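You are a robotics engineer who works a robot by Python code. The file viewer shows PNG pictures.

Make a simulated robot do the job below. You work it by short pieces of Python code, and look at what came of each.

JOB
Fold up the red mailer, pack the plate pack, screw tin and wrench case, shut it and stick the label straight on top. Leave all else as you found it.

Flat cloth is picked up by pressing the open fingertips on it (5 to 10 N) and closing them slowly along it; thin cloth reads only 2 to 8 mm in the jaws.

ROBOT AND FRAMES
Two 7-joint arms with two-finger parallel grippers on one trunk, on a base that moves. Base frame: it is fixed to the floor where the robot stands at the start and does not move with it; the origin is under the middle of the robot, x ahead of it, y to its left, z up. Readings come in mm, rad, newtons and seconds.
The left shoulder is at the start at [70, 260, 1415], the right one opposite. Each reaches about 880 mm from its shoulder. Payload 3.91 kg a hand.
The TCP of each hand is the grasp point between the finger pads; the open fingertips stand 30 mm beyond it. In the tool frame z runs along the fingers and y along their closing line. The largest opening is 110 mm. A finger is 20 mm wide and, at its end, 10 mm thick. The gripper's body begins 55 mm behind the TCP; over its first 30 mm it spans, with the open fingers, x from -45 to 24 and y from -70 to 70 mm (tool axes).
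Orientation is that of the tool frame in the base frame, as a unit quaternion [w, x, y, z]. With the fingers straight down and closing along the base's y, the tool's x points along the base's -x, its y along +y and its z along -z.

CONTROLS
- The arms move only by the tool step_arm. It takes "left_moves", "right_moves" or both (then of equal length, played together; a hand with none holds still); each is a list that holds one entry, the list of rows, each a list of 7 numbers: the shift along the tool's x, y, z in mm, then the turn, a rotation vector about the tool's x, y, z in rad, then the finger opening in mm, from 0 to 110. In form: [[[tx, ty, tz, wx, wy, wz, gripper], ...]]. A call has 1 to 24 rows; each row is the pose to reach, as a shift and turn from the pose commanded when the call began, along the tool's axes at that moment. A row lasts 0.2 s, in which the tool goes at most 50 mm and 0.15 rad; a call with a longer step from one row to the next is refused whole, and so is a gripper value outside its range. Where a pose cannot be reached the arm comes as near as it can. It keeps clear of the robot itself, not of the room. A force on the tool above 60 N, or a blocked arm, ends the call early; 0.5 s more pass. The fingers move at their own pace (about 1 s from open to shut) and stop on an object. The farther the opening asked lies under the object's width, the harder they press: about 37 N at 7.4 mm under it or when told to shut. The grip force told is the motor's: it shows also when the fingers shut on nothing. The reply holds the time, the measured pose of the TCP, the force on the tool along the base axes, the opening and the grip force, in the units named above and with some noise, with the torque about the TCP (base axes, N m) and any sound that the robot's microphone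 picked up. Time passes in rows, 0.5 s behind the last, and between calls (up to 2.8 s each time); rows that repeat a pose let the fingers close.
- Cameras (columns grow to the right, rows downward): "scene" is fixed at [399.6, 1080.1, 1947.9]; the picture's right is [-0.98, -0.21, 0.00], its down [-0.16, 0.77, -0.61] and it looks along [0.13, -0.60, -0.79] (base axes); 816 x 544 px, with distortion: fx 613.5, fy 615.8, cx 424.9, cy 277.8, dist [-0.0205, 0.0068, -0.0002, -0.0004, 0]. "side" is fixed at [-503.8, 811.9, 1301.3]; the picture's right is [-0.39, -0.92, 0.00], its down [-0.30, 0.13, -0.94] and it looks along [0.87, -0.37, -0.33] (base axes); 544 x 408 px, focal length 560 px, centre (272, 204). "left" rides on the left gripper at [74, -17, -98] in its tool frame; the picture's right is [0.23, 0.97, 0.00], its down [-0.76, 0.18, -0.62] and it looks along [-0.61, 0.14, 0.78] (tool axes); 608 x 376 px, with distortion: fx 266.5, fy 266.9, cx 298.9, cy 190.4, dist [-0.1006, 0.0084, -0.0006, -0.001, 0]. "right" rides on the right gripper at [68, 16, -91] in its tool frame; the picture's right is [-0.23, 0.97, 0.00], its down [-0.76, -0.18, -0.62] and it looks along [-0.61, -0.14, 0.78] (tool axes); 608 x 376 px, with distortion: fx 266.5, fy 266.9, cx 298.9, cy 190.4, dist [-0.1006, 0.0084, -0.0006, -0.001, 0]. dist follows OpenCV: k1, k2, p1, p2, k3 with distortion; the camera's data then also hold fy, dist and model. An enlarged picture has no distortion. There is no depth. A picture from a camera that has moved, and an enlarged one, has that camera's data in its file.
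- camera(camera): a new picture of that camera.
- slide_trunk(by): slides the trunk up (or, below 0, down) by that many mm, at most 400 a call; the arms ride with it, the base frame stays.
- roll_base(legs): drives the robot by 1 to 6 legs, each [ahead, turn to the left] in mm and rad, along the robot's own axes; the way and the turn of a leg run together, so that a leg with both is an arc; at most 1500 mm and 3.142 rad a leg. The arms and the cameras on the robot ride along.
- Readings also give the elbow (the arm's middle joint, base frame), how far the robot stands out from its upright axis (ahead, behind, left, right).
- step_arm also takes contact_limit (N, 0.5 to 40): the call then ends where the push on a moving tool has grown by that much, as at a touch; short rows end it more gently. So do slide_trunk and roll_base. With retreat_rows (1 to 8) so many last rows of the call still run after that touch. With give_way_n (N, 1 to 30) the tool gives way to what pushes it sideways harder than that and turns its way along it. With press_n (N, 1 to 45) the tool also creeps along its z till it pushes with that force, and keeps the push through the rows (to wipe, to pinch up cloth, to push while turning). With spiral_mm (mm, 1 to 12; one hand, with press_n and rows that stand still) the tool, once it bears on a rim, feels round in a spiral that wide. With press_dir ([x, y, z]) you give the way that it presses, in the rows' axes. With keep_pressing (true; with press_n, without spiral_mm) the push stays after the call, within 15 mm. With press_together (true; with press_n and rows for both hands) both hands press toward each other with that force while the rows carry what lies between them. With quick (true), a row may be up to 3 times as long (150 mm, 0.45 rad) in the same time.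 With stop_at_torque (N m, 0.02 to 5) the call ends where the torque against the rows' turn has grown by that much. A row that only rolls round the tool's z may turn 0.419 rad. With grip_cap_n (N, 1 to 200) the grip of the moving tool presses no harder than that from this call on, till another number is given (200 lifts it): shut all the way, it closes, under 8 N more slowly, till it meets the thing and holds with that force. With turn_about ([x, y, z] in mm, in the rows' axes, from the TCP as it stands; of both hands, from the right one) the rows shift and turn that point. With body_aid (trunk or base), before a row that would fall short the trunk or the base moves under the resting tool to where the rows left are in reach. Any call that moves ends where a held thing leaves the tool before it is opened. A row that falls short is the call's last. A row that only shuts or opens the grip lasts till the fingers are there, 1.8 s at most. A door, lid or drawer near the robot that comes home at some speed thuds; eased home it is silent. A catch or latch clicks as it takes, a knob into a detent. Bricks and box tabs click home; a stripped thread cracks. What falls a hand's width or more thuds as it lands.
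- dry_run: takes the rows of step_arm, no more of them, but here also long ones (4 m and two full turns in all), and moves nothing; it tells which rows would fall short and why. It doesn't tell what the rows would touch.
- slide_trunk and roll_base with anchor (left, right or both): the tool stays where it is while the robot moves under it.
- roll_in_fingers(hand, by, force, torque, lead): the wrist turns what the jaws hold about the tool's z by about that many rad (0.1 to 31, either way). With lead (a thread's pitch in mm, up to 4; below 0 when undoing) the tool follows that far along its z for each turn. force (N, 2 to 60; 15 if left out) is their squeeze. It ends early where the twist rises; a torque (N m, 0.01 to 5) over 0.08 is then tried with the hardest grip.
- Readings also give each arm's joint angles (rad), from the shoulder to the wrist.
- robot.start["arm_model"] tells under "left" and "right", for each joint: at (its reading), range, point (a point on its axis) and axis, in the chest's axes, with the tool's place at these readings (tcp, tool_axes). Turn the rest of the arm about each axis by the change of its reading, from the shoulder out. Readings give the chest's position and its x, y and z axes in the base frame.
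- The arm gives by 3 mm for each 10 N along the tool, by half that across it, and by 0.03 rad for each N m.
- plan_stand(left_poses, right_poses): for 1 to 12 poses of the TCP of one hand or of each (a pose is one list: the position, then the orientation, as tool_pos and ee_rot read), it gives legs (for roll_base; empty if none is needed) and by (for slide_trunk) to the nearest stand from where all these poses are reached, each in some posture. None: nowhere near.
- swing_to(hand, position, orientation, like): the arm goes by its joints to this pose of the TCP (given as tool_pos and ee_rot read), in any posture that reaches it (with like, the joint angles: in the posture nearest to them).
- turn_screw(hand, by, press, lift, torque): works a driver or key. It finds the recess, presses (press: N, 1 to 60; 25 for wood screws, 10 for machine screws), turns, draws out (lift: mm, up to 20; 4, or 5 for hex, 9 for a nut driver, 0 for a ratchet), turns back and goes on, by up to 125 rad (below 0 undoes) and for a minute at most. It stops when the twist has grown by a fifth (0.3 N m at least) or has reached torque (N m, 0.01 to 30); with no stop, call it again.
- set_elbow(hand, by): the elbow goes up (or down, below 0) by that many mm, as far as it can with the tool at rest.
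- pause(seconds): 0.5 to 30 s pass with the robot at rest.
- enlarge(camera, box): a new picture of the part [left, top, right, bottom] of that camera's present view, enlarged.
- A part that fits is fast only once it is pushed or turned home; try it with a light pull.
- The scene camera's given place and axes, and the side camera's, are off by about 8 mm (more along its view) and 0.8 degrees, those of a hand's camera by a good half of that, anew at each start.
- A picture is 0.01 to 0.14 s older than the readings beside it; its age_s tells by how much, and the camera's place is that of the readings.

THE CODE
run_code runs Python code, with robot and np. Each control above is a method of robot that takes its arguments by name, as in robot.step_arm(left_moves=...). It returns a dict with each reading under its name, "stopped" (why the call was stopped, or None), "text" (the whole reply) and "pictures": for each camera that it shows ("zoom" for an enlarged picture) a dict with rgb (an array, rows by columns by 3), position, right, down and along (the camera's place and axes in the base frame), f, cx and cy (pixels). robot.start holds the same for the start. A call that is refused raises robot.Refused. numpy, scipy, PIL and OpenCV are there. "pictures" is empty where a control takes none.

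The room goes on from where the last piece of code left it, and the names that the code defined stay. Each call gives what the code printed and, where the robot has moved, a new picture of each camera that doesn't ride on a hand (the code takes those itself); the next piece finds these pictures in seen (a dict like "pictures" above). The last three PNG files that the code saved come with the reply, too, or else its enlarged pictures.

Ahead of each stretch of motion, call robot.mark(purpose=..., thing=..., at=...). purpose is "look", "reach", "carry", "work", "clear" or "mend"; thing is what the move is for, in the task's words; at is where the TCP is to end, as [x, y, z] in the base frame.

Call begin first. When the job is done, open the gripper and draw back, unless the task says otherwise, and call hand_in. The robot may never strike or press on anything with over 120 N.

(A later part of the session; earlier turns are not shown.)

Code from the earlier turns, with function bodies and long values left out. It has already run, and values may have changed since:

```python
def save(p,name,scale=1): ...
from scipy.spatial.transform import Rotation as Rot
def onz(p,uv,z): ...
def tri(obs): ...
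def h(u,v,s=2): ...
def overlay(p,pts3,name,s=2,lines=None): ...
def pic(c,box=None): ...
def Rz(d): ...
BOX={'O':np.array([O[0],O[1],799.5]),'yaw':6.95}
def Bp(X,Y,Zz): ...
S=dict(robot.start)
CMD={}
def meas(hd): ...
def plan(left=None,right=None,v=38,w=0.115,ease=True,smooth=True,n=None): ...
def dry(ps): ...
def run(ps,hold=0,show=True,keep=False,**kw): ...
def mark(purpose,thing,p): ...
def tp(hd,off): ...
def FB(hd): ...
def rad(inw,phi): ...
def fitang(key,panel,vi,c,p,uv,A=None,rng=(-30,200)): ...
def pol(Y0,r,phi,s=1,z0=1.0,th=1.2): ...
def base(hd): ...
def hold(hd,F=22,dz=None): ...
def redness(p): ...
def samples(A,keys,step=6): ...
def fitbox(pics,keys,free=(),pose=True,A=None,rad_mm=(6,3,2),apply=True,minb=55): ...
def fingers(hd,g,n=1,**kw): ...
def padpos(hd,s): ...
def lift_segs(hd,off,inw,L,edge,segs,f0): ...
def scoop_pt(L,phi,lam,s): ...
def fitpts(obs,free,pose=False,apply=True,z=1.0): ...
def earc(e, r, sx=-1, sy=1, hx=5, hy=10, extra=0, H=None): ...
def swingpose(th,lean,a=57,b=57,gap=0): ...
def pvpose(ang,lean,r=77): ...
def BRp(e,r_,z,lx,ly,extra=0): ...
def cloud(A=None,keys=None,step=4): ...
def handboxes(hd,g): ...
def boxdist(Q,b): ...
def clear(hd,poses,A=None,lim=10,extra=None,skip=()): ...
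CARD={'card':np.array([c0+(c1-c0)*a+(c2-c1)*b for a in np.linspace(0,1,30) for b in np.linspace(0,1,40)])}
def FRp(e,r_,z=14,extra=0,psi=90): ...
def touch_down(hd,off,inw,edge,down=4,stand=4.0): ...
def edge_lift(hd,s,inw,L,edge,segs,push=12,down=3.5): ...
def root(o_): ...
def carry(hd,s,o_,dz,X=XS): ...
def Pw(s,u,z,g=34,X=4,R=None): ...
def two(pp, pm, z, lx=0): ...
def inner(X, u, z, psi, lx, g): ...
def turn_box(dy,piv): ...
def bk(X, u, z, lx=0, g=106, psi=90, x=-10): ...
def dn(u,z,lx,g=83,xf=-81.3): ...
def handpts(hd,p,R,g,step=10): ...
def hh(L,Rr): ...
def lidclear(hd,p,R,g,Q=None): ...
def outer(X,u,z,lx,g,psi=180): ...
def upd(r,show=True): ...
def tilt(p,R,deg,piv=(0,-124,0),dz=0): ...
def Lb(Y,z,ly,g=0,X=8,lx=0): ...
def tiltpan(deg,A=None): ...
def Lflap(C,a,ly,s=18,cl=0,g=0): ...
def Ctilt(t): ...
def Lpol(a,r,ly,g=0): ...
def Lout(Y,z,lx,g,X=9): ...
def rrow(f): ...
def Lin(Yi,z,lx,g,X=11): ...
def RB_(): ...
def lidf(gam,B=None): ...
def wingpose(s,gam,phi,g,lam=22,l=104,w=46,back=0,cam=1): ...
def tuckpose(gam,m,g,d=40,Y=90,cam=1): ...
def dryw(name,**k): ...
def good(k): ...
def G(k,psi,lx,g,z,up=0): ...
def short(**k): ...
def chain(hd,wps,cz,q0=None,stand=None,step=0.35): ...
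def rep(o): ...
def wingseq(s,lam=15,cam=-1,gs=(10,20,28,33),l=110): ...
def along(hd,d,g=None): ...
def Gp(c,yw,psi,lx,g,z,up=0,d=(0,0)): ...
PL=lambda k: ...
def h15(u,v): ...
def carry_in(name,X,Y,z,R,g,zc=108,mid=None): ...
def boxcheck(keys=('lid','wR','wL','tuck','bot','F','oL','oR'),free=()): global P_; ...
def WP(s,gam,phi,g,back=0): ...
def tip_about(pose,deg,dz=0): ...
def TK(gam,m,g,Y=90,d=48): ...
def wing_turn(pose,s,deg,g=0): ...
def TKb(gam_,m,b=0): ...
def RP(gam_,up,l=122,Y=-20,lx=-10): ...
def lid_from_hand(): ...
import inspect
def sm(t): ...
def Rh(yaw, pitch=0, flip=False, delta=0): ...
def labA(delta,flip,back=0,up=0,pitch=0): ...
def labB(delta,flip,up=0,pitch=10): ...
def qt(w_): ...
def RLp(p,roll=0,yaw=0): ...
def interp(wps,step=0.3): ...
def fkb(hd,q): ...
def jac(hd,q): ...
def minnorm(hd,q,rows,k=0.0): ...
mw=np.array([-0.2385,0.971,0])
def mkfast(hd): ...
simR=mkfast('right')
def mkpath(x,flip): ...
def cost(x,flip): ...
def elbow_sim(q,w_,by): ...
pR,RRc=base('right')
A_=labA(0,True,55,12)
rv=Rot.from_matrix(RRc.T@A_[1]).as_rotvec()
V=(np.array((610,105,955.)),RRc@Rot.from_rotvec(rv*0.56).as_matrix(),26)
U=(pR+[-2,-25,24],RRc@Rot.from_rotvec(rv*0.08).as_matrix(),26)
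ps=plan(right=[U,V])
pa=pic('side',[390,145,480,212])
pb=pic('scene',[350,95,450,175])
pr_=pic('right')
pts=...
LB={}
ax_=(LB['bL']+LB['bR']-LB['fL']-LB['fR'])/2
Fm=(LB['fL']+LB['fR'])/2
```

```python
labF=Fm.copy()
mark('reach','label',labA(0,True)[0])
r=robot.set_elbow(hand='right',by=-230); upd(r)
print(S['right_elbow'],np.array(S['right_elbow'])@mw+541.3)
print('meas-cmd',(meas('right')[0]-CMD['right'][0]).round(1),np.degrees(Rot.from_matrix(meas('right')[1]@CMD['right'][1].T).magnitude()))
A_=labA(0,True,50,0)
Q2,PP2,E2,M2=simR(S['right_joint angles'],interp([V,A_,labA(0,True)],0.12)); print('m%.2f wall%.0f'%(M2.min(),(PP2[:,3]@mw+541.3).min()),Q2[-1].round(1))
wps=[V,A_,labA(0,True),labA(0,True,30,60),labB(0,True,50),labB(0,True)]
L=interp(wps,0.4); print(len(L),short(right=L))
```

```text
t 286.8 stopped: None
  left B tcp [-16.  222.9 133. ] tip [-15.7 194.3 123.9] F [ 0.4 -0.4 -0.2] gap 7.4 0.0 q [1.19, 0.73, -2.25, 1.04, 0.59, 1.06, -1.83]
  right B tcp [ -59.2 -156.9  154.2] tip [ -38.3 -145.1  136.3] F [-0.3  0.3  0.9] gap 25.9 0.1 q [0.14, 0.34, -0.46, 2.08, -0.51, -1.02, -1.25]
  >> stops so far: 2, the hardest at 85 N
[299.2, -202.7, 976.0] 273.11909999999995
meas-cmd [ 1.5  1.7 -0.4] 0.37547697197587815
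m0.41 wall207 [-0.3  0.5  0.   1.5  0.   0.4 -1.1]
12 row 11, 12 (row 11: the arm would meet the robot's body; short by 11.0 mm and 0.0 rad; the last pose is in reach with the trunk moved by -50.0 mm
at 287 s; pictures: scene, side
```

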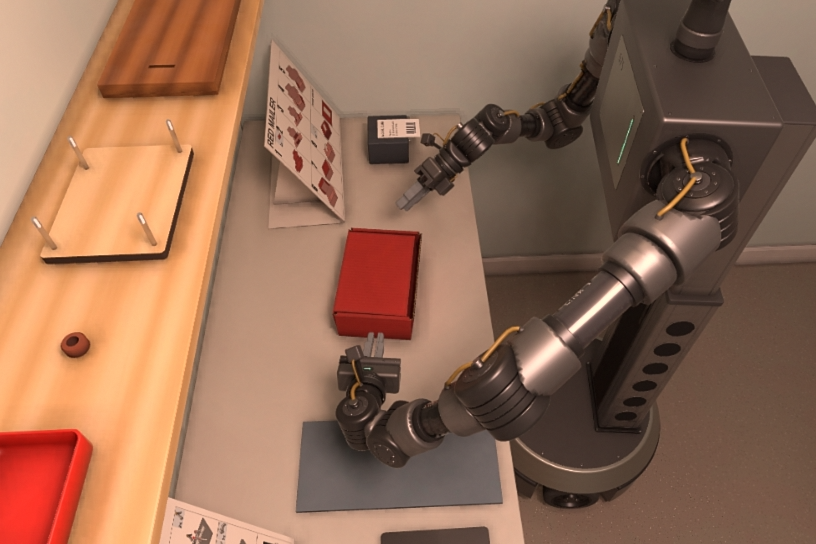

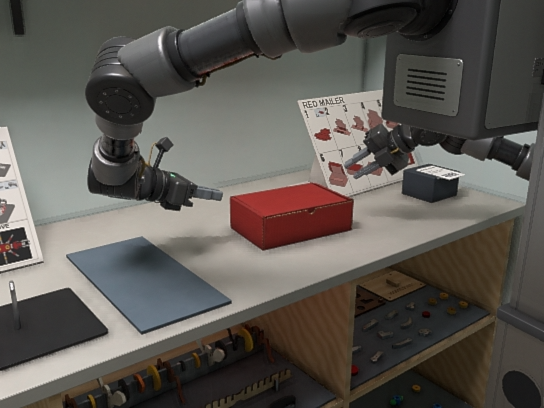

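```python
def labA(delta,flip=True,back=0,up=0,pitch=0,gap=26,dep=17,side=0):
    R=Rh(14.57,pitch,flip,delta); return (labF+Rz(14.57)@np.array([dep,side,0.])-R[:,2]*(30+back)+[0,0,up],R,gap)
def labB(delta,flip=True,up=0,pitch=10,dep=17,side=0,X=-48.5,Y=0):
    R=Rh(BOX['yaw'],pitch,flip,delta); return (Bp(X+dep,Y+side,79+(114-dep)*np.sin(np.radians(pitch))+up)-R[:,2]*30,R,0)
for delta,side in((0,-15),(5,0),(8,0),(8,-10),(12,0),(12,8),(16,12)):
    A_=labA(delta,back=50,side=side)
    B_=labB(delta,side=side); Bo=(B_[0]-45*B_[1][:,2],B_[1],10)
    wps=[V,A_,labA(delta,side=side),labA(delta,back=30,up=60,side=side),labB(delta,up=45,side=side),labB(delta,side=side,Y=8),Bo]
    hp=np.concatenate([handpts('right',*w_) for w_ in(A_,labA(delta,side=side))])
    L=interp(wps,0.4); print(delta,side,'hand-wall %.0f'%((hp@mw).min()+541.3),len(L),short(right=L))
```

```text
0 -15 hand-wall 30 13 row 12 (row 12: the arm would meet the robot's body; short by 11.0 mm and 0.0 rad; another posture of the arm reaches the last pose
5 0 hand-wall 28 13 ok
8 0 hand-wall 18 13 ok
8 -10 hand-wall 8 13 ok
12 0 hand-wall 5 13 ok
12 8 hand-wall 13 13 ok
16 12 hand-wall 5 13 ok
at 287 s; pictures: scene, side
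```

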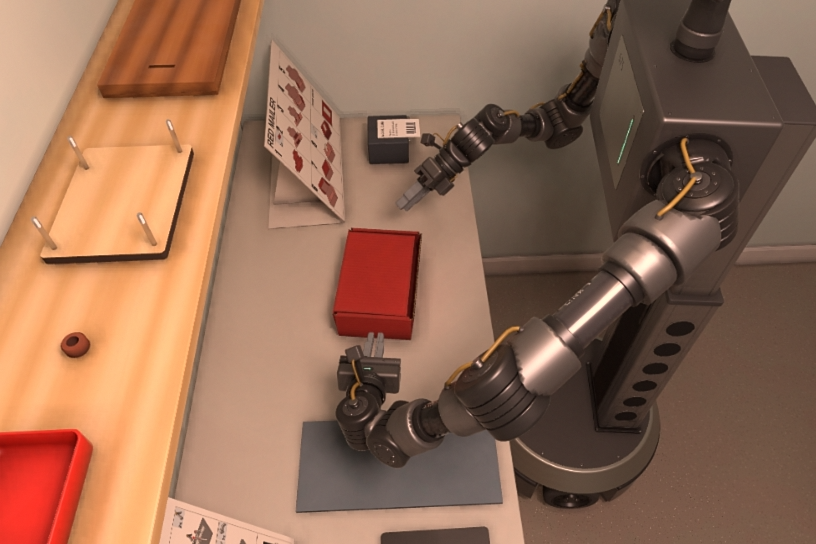

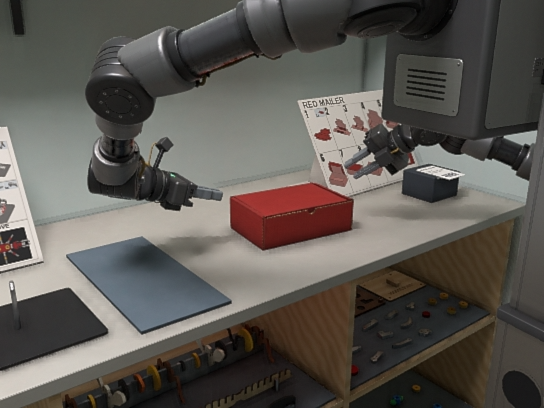

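```python
for uv in((20,235),(270,226),(720,213),(1120,203)):
    X=onz(pb,h15(*uv),800.4); print(np.round(X,0),round(float(np.ravel(X)@mw),1))
Rd=Rz(14.57)
DISP={'disp':np.array([labF+Rd@np.array([x,y,z]) for x in np.arange(25,145,6) for y in np.arange(-62,63,6) for z in np.arange(-72,1,8)]),
      'label':np.array([labF+Rd@np.array([x,y,0]) for x in np.arange(0,26,5) for y in np.arange(-38,39,4)])}
DEL,SIDE=5,3
A_=labA(DEL,back=42,side=SIDE)
pV,RV=base('right'); rv=Rot.from_matrix(RV.T@A_[1]).as_rotvec()
M1=(np.array([572,-130,900.]),RV@Rot.from_rotvec(rv*0.8).as_matrix(),26)
ps=plan(right=[M1,A_]); rows=ps['right']
clear('right',rows,lim=35,extra={**CARD,**DISP})
Q2,PP2,E2,M2=simR(S['right_joint angles'],rows); print(len(rows),'m%.2f elbow-wall%.0f'%(M2.min(),(PP2[:,3]@mw+541.3).min()),'hand-wall',[int((handpts('right',*w_)@mw).min()+541.3) for w_ in rows[-5:]],'wrist',PP2[-1,4:].round())
dry(ps)
```

```text
[[ 911. -329.  800.]] -536.5
[[ 841. -347.  800.]] -537.9
[[ 714. -380.  800.]] -539.0
[[ 600. -408.  800.]] -539.2
right near: body-bench 18@9, wrist-bench 26@9, fing-label 27@9
10 m0.38 elbow-wall193 hand-wall [159, 121, 85, 55, 31] wrist [[ 358. -326.  906.]
 [ 428. -322.  874.]
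 [ 480. -303.  874.]]
dry(10 rows): every row is in reach
at 287 s; pictures: scene, side
```

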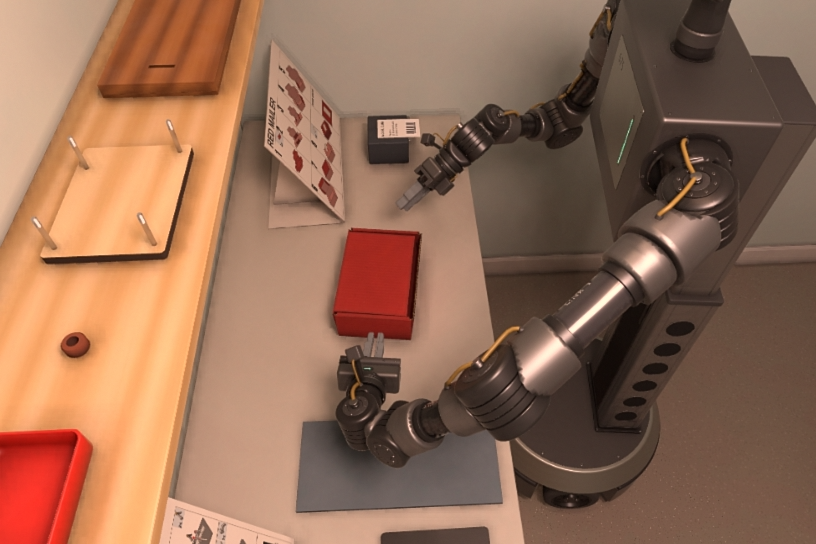

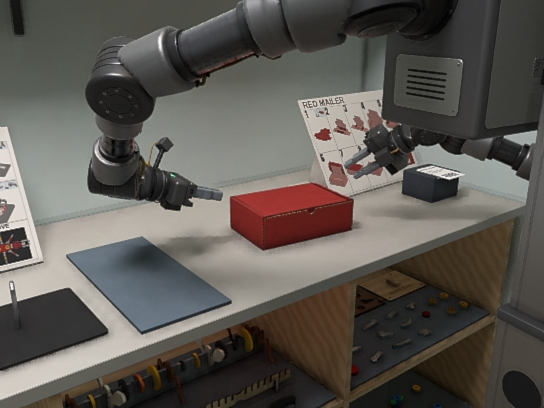

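```python
ps=plan(right=[M1,A_],v=32)
mark('reach','label',labA(DEL,side=SIDE)[0])
r=run(ps,keep=True)
print(S['right_elbow'],np.array(S['right_elbow'])@mw+541.3)
pm,Rm=meas('right'); print('meas-cmd',(Rd.T@(pm-A_[0])).round(1),np.degrees(Rot.from_matrix(Rm@A_[1].T).as_rotvec()).round(2))
pa=pic('side',[405,145,495,212]); save(pa,'a.png',2)
pb=pic('scene',[360,95,480,175]); save(pb,'b.png',1.5)
pr_=pic('right'); save(pr_,'c.png',2)
```

```text
t 289.8 stopped: None
  left B tcp [-16.1 222.9 133.2] tip [-15.8 194.3 124.1] F [-0.6  0.4 -0.6] gap 7.4 0.0 q [1.19, 0.73, -2.25, 1.05, 0.59, 1.06, -1.83]
  right B tcp [-109.9 -516.9   78.3] tip [ -80.6 -510.5   78.3] F [ 0.2  0.3 -0.4] gap 25.9 0.0 q [-0.35, 0.57, 0.05, 1.48, -0.04, 0.49, -1.04]
  >> right joints allow a turn about the tool's z of: [4.712, -2.443] | stops so far: 2, the hardest at 85 N
[159.2, -318.4, 1023.0] 194.1644
meas-cmd [2.1 0.9 4.8] [-0.4 -0.2  0.5]
at 290 s; pictures: scene, side, a.png, b.png, c.png
```

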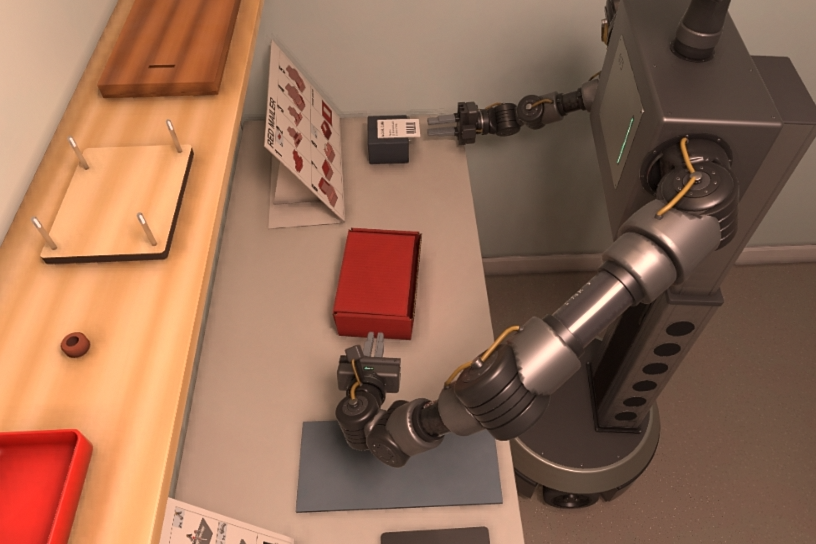

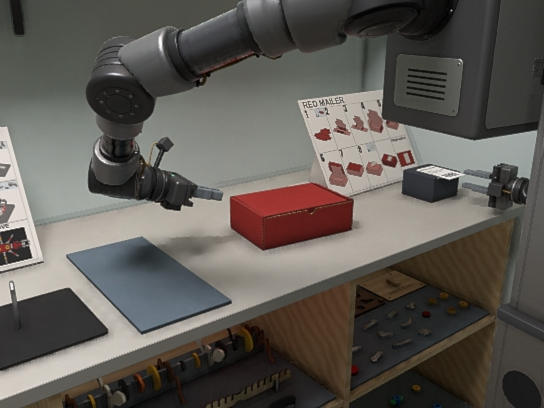

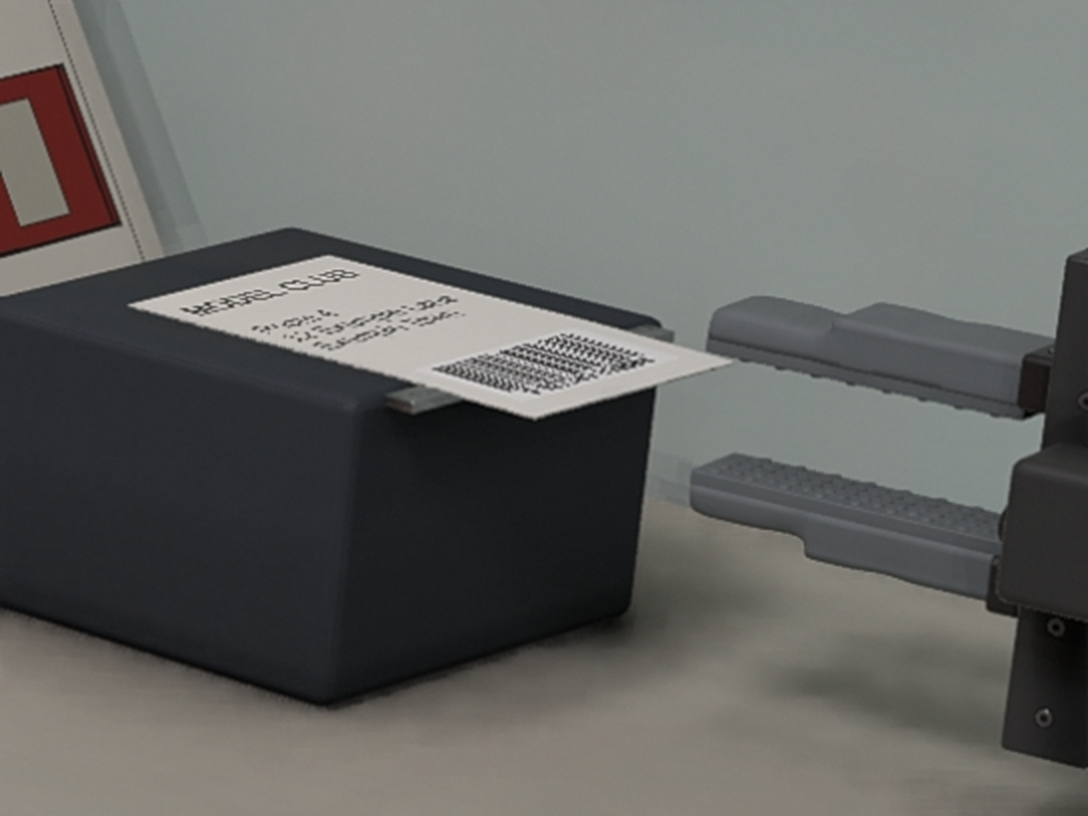

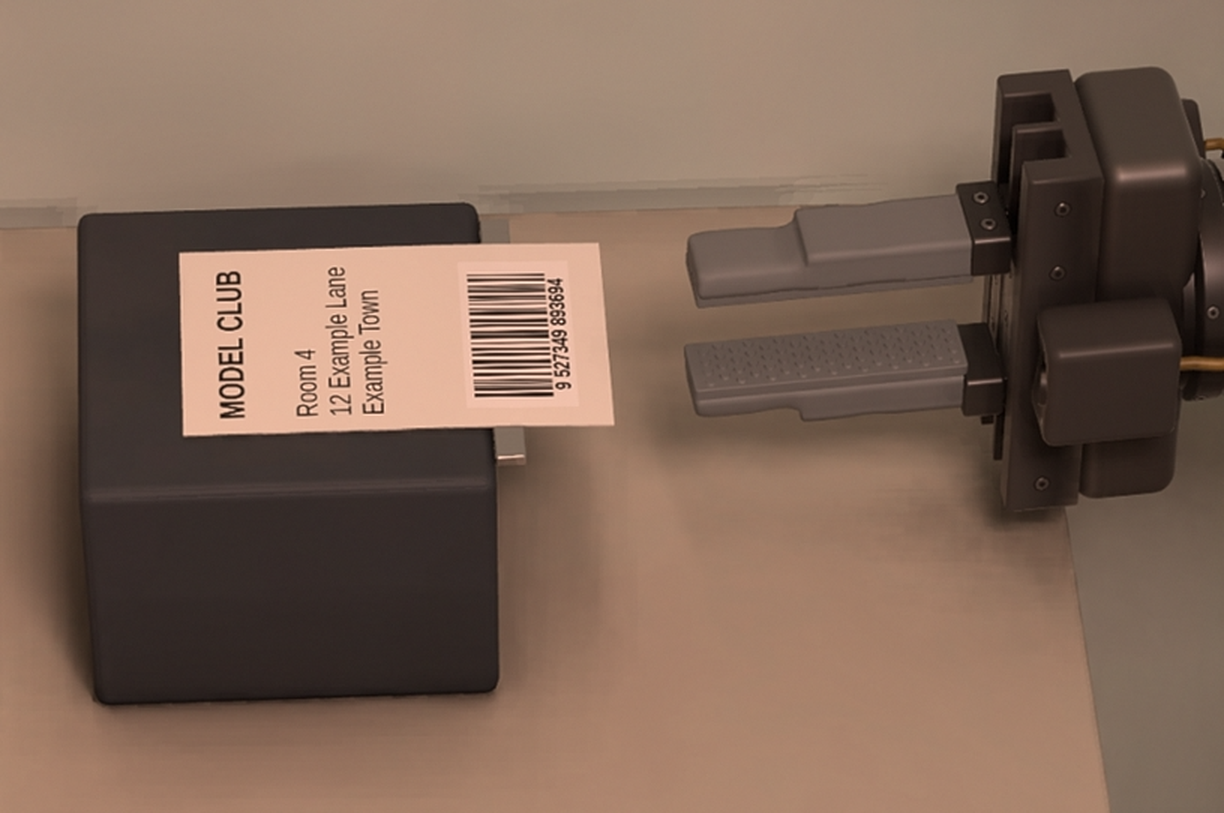

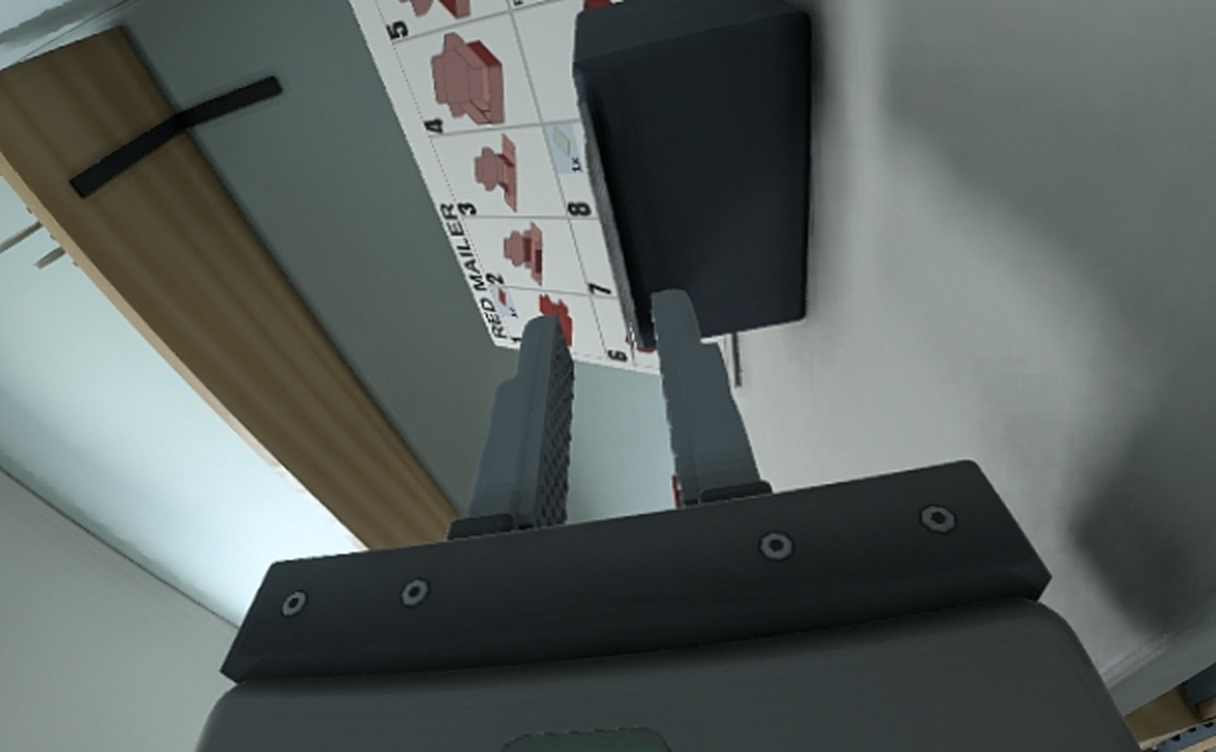

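```python
for k,(a,b) in {'lowNear':((692,471),(690,388)),'lowFar':((735,454),(685,345)),'upNear':((709,345),(697,306)),'fL':((535,419),(614,424)),'fR':((734,363),(599,242.5))}.items():
    X,e=tri([(pa,h(*a)),(pb,h15(*b))]); print(k,(Rd.T@(X-labF)).round(1),np.round(e,2),'tool',(Rm.T@(X-pm)).round(1))
ls=[[pm+Rm@np.array([x,s*13,z]) for x,z in((-10,-40),(-10,30),(10,30),(10,-40))] for s in(1,-1)]+[[LB[k] for k in('fL','fR','bR','bL','fL')]]
overlay(pa,{},'a.png',2,lines=ls); overlay(pb,{},'b.png',2,lines=ls); overlay(pr_,{},'c.png',2,lines=ls)
print('tip by reading',(Rd.T@(pm+30*Rm[:,2]-labF)).round(1))
```

```text
lowNear [-22.1   9.  -12.2] [0.2 0.2] tool [-8.5 17.  31.5]
lowFar [-21.8  -7.7 -11.2] [0.3 0.3] tool [ 8.1 16.1 30.2]
upNear [-23.7  11.5  17.6] [0.3 0.3] tool [-10.9 -12.9  30.2]
fL [ 0.2 37.8 -0.1] [0.5 0.5] tool [-35.    4.6  56.4]
fR [  0.  -37.4   0.2] [0.6 0.6] tool [39.9  4.9 49.1]
tip by reading [-22.8   0.5   4.8]
at 290 s; pictures: a.png, b.png, c.png
```

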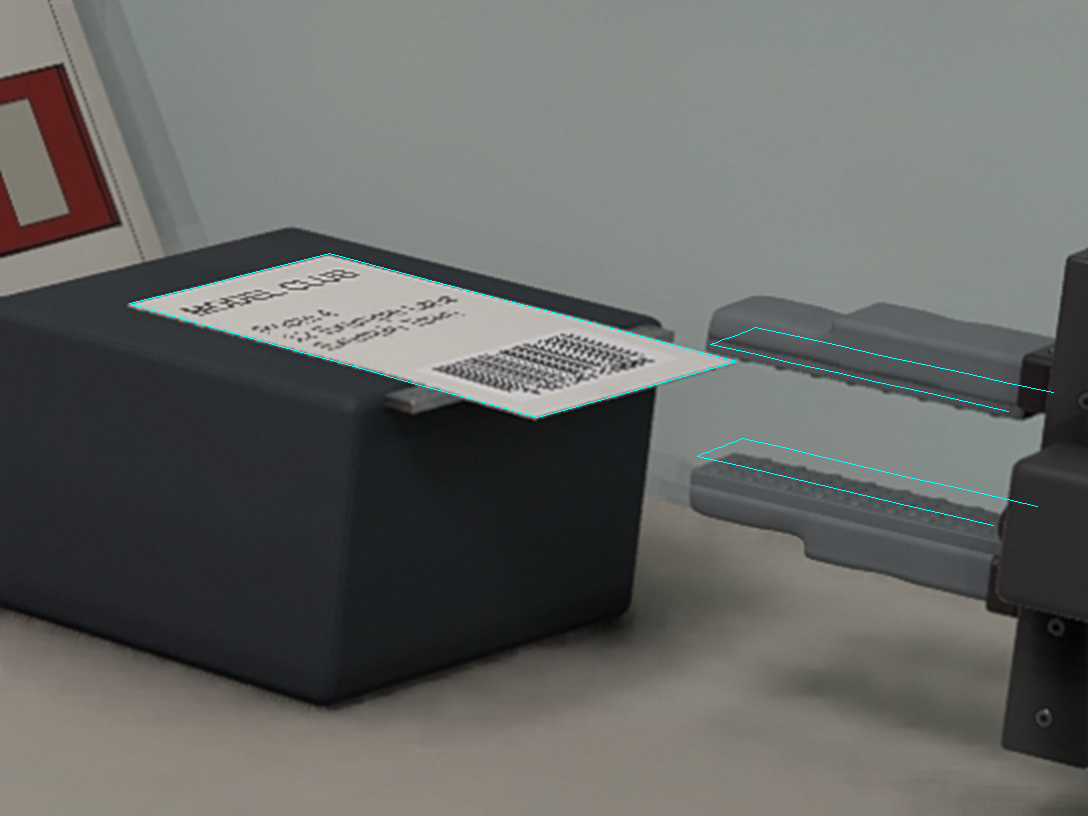

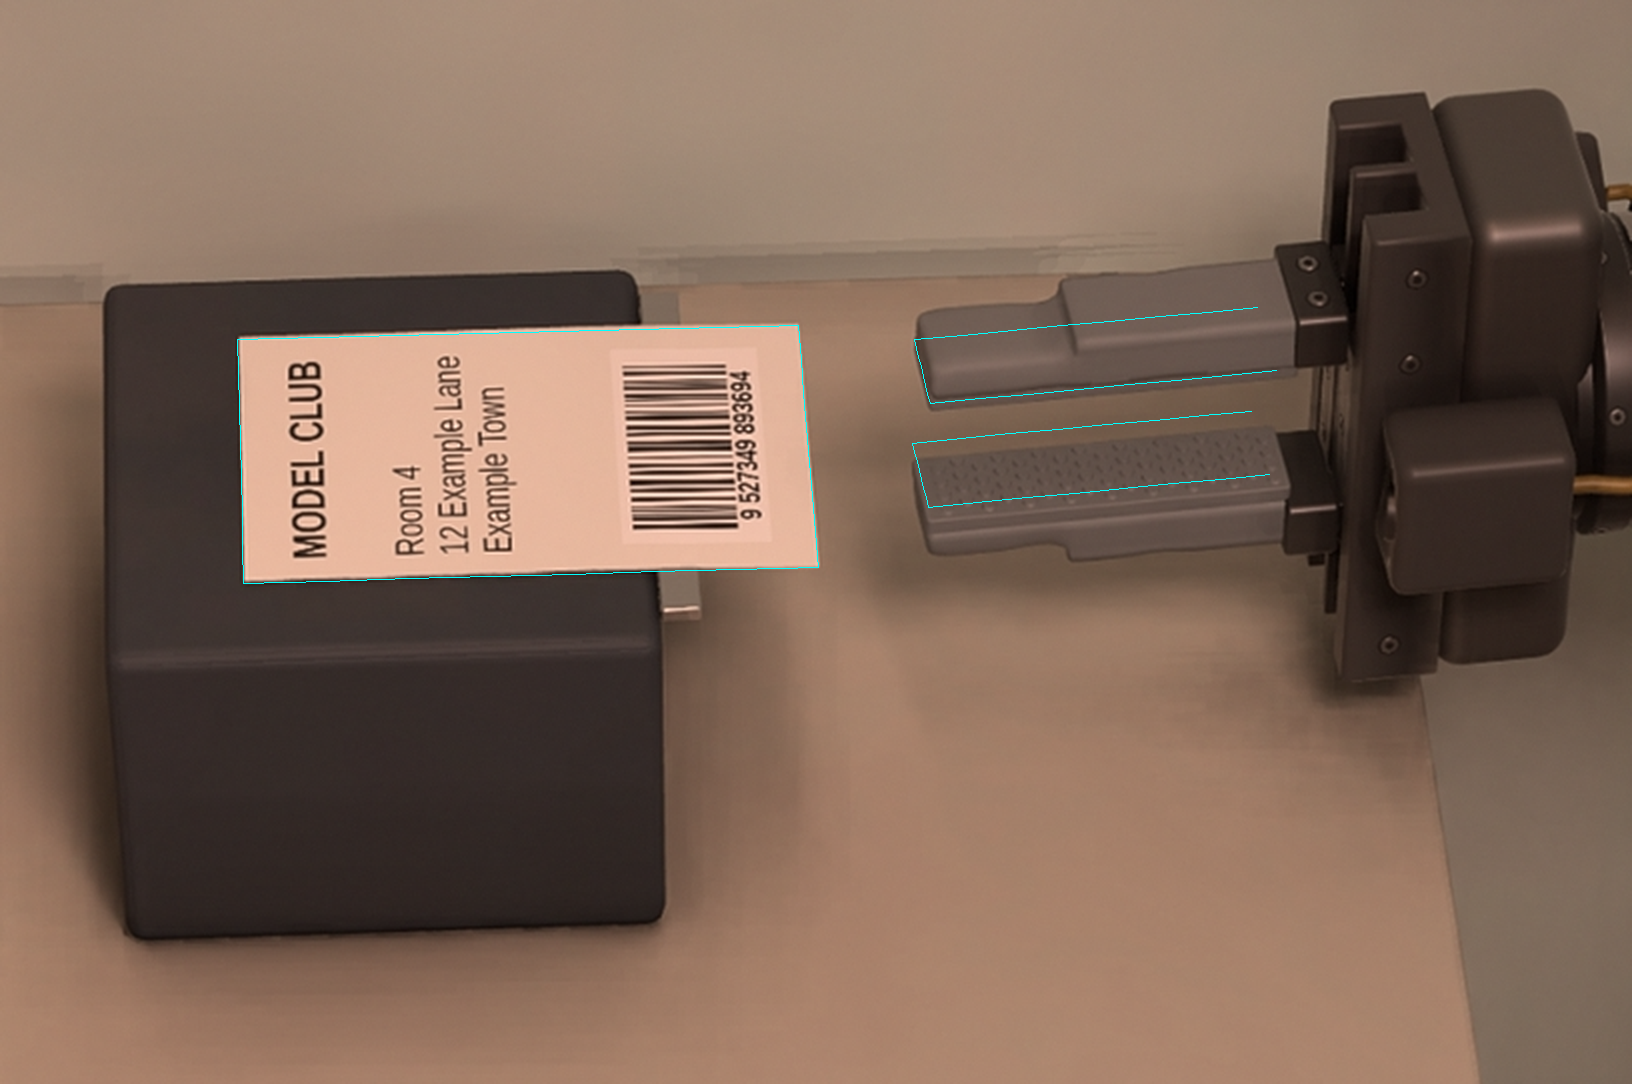

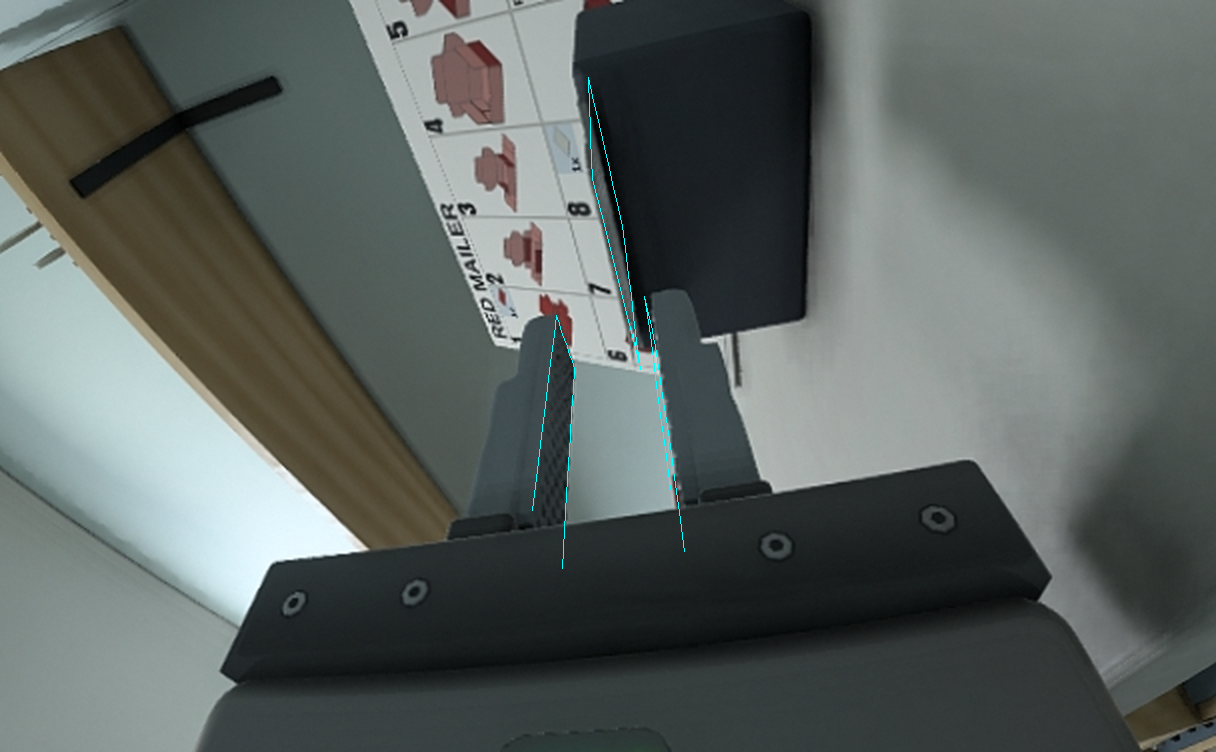

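```python
pC,RC=base('right')
Gl=(pC+Rd@np.array([39,2,-2.6]),RC,14)
rows=[(pC+Rd@np.array(d_),RC,g_) for d_,g_ in(([6,.3,-1.2],22),([17,.9,-2.6],18),([29,1.5,-2.6],14),([37,1.9,-2.6],14),([39,2,-2.6],14))]
mark('reach','label',Gl[0])
r=run({'right':rows},keep=True)
pm,Rm=meas('right'); print('tip by reading',(Rd.T@(pm+30*Rm[:,2]-labF)).round(1))
pa=pic('side',[405,145,495,212]); save(pa,'a.png',2)
pb=pic('scene',[360,95,480,175]); save(pb,'b.png',1.5)
pr_=pic('right'); save(pr_,'c.png',2)
```

```text
t 291.1 stopped: None
  left B tcp [-16.2 222.9 133.2] tip [-15.9 194.3 124.1] F [-1.2 -0.2 -0.8] gap 7.4 0.0 q [1.19, 0.73, -2.25, 1.05, 0.59, 1.06, -1.83]
  right B tcp [ -71.3 -510.7   72.3] tip [ -42.  -504.3   72.3] F [-0.3  0.  -0.7] gap 13.6 0.1 q [-0.24, 0.56, 0.01, 1.4, -0.06, 0.48, -1.05]
  >> right joints allow a turn about the tool's z of: [4.887, -2.443] | stops so far: 2, the hardest at 85 N
tip by reading [16.3  2.  -1.2]
at 291 s; pictures: scene, side, a.png, b.png, c.png
```

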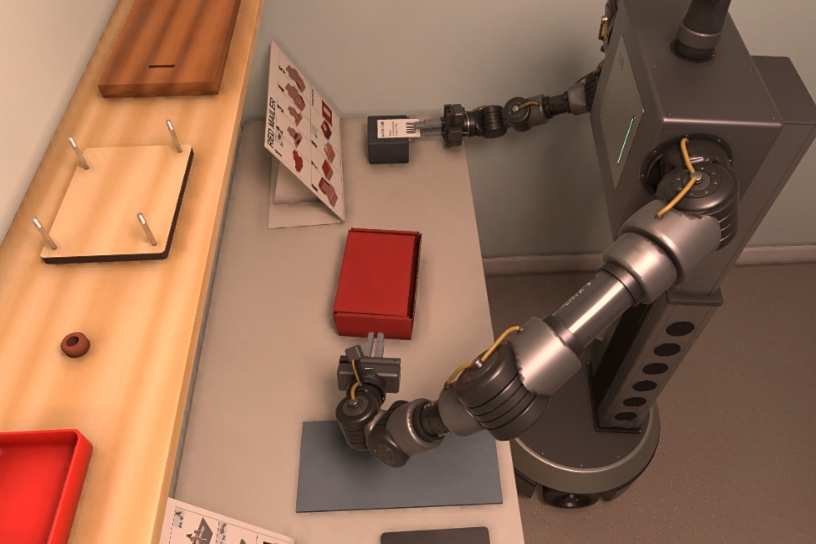

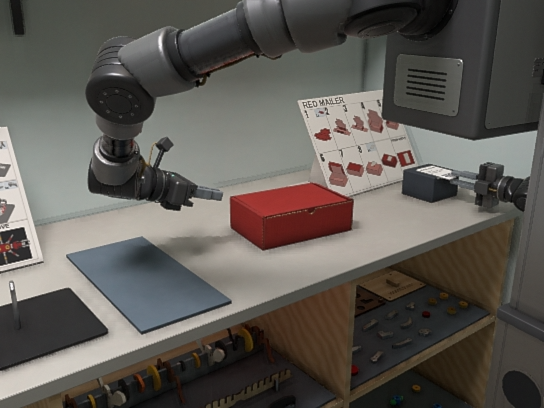

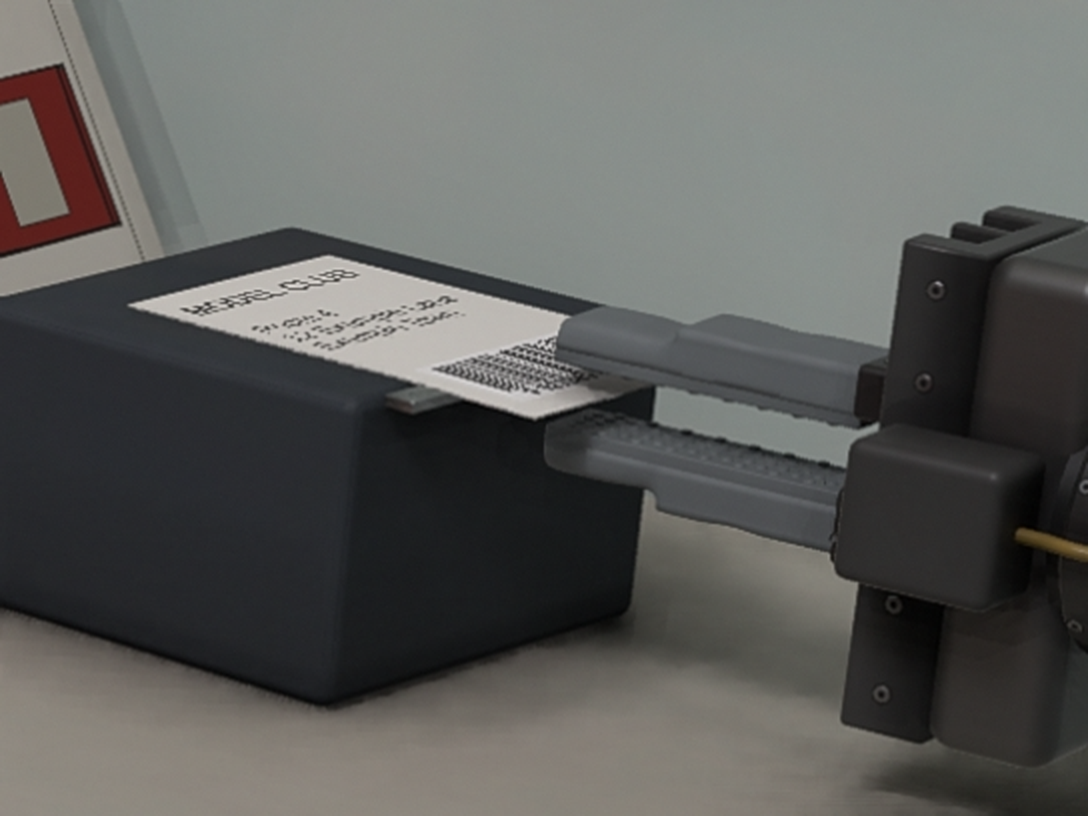

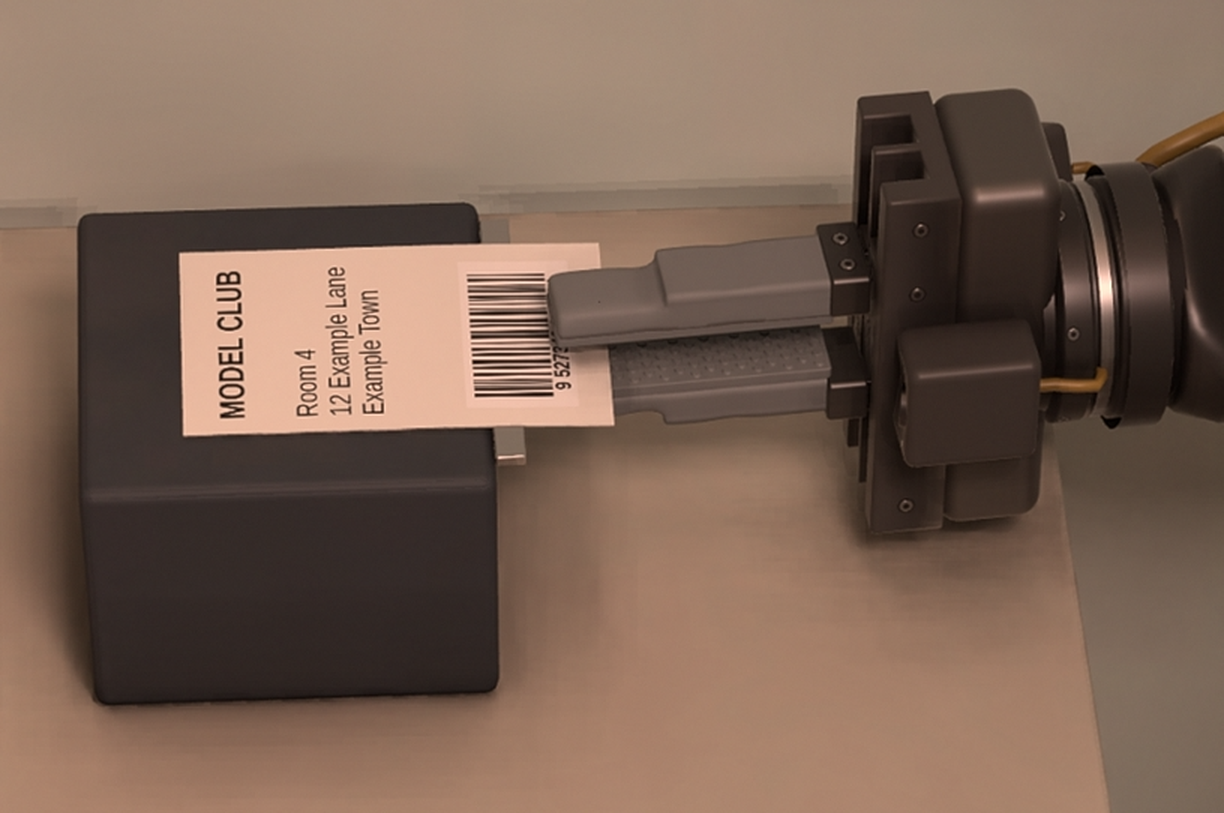

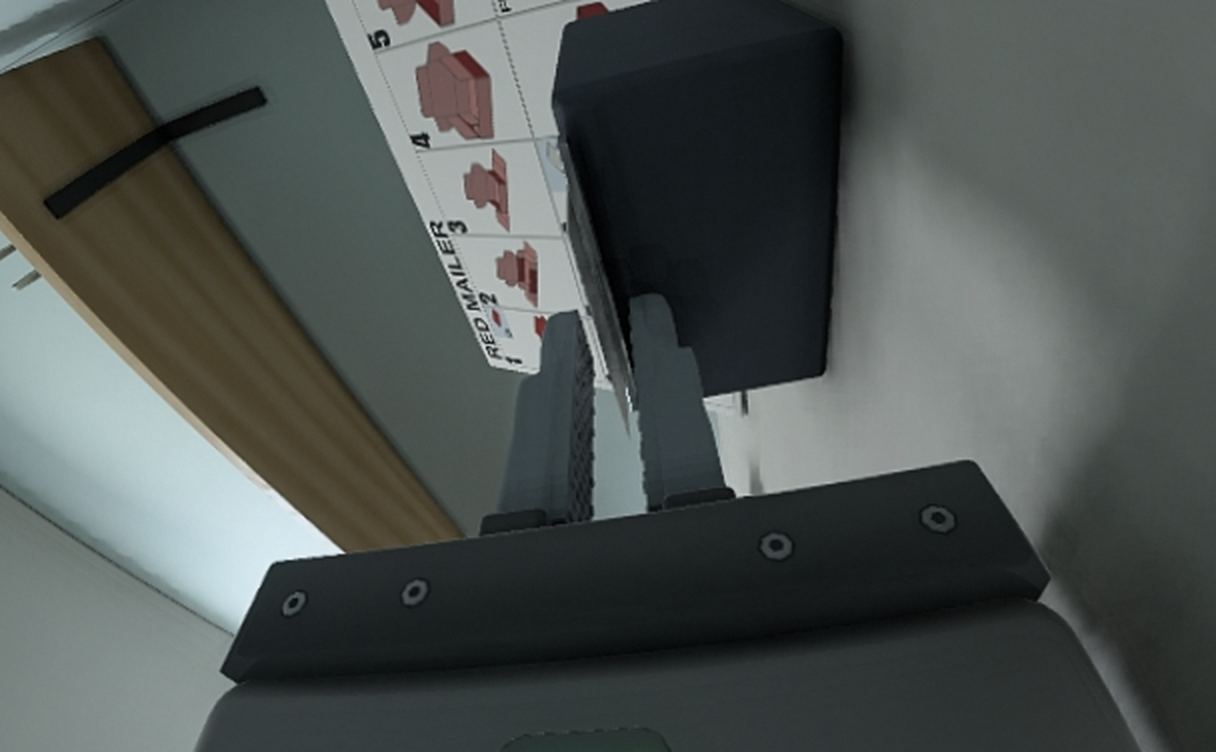

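```python
X,e=tri([(pa,h(557,358)),(pb,h15(557,347))]); d_=(Rd.T@(X-labF)); print(d_.round(1),e)
dz=float(np.clip(6.8-d_[2]-0.3,0.5,3)); print(dz)
pC,RC=base('right'); Gl=(pC+[0,0,dz],RC,0)
mark('reach','label',Gl[0])
r=run({'right':[(Gl[0],RC,8),Gl,Gl]},keep=True)
pm,Rm=meas('right'); print('tip by reading',(Rd.T@(pm+30*Rm[:,2]-labF)).round(1))
pa=pic('side',[405,145,495,212]); save(pa,'a.png',2)
pb=pic('scene',[360,95,480,175]); save(pb,'b.png',1.5)
pr_=pic('right'); save(pr_,'c.png',2)
```

```text
[13.7 12.6  6.3] [np.float64(0.0945627540745227), np.float64(0.0945627540747833)]
0.5
t 292.3 stopped: None
  left B tcp [-16.4 223.1 133.1] tip [-16.2 194.5 124. ] F [-0.2  0.1 -0.3] gap 7.4 0.0 q [1.19, 0.73, -2.25, 1.04, 0.59, 1.06, -1.83]
  right B tcp [ -71.6 -509.9   73.9] tip [ -42.3 -503.4   74.2] F [-0.5 -0.4  2.9] gap 0.0 37.2 q [-0.24, 0.56, 0.01, 1.4, -0.06, 0.48, -1.05]
  >> right joints allow a turn about the tool's z of: [4.887, -2.443] | stops so far: 2, the hardest at 85 N
tip by reading [16.1  2.9  0.7]
at 292 s; pictures: scene, side, a.png, b.png, c.png
```

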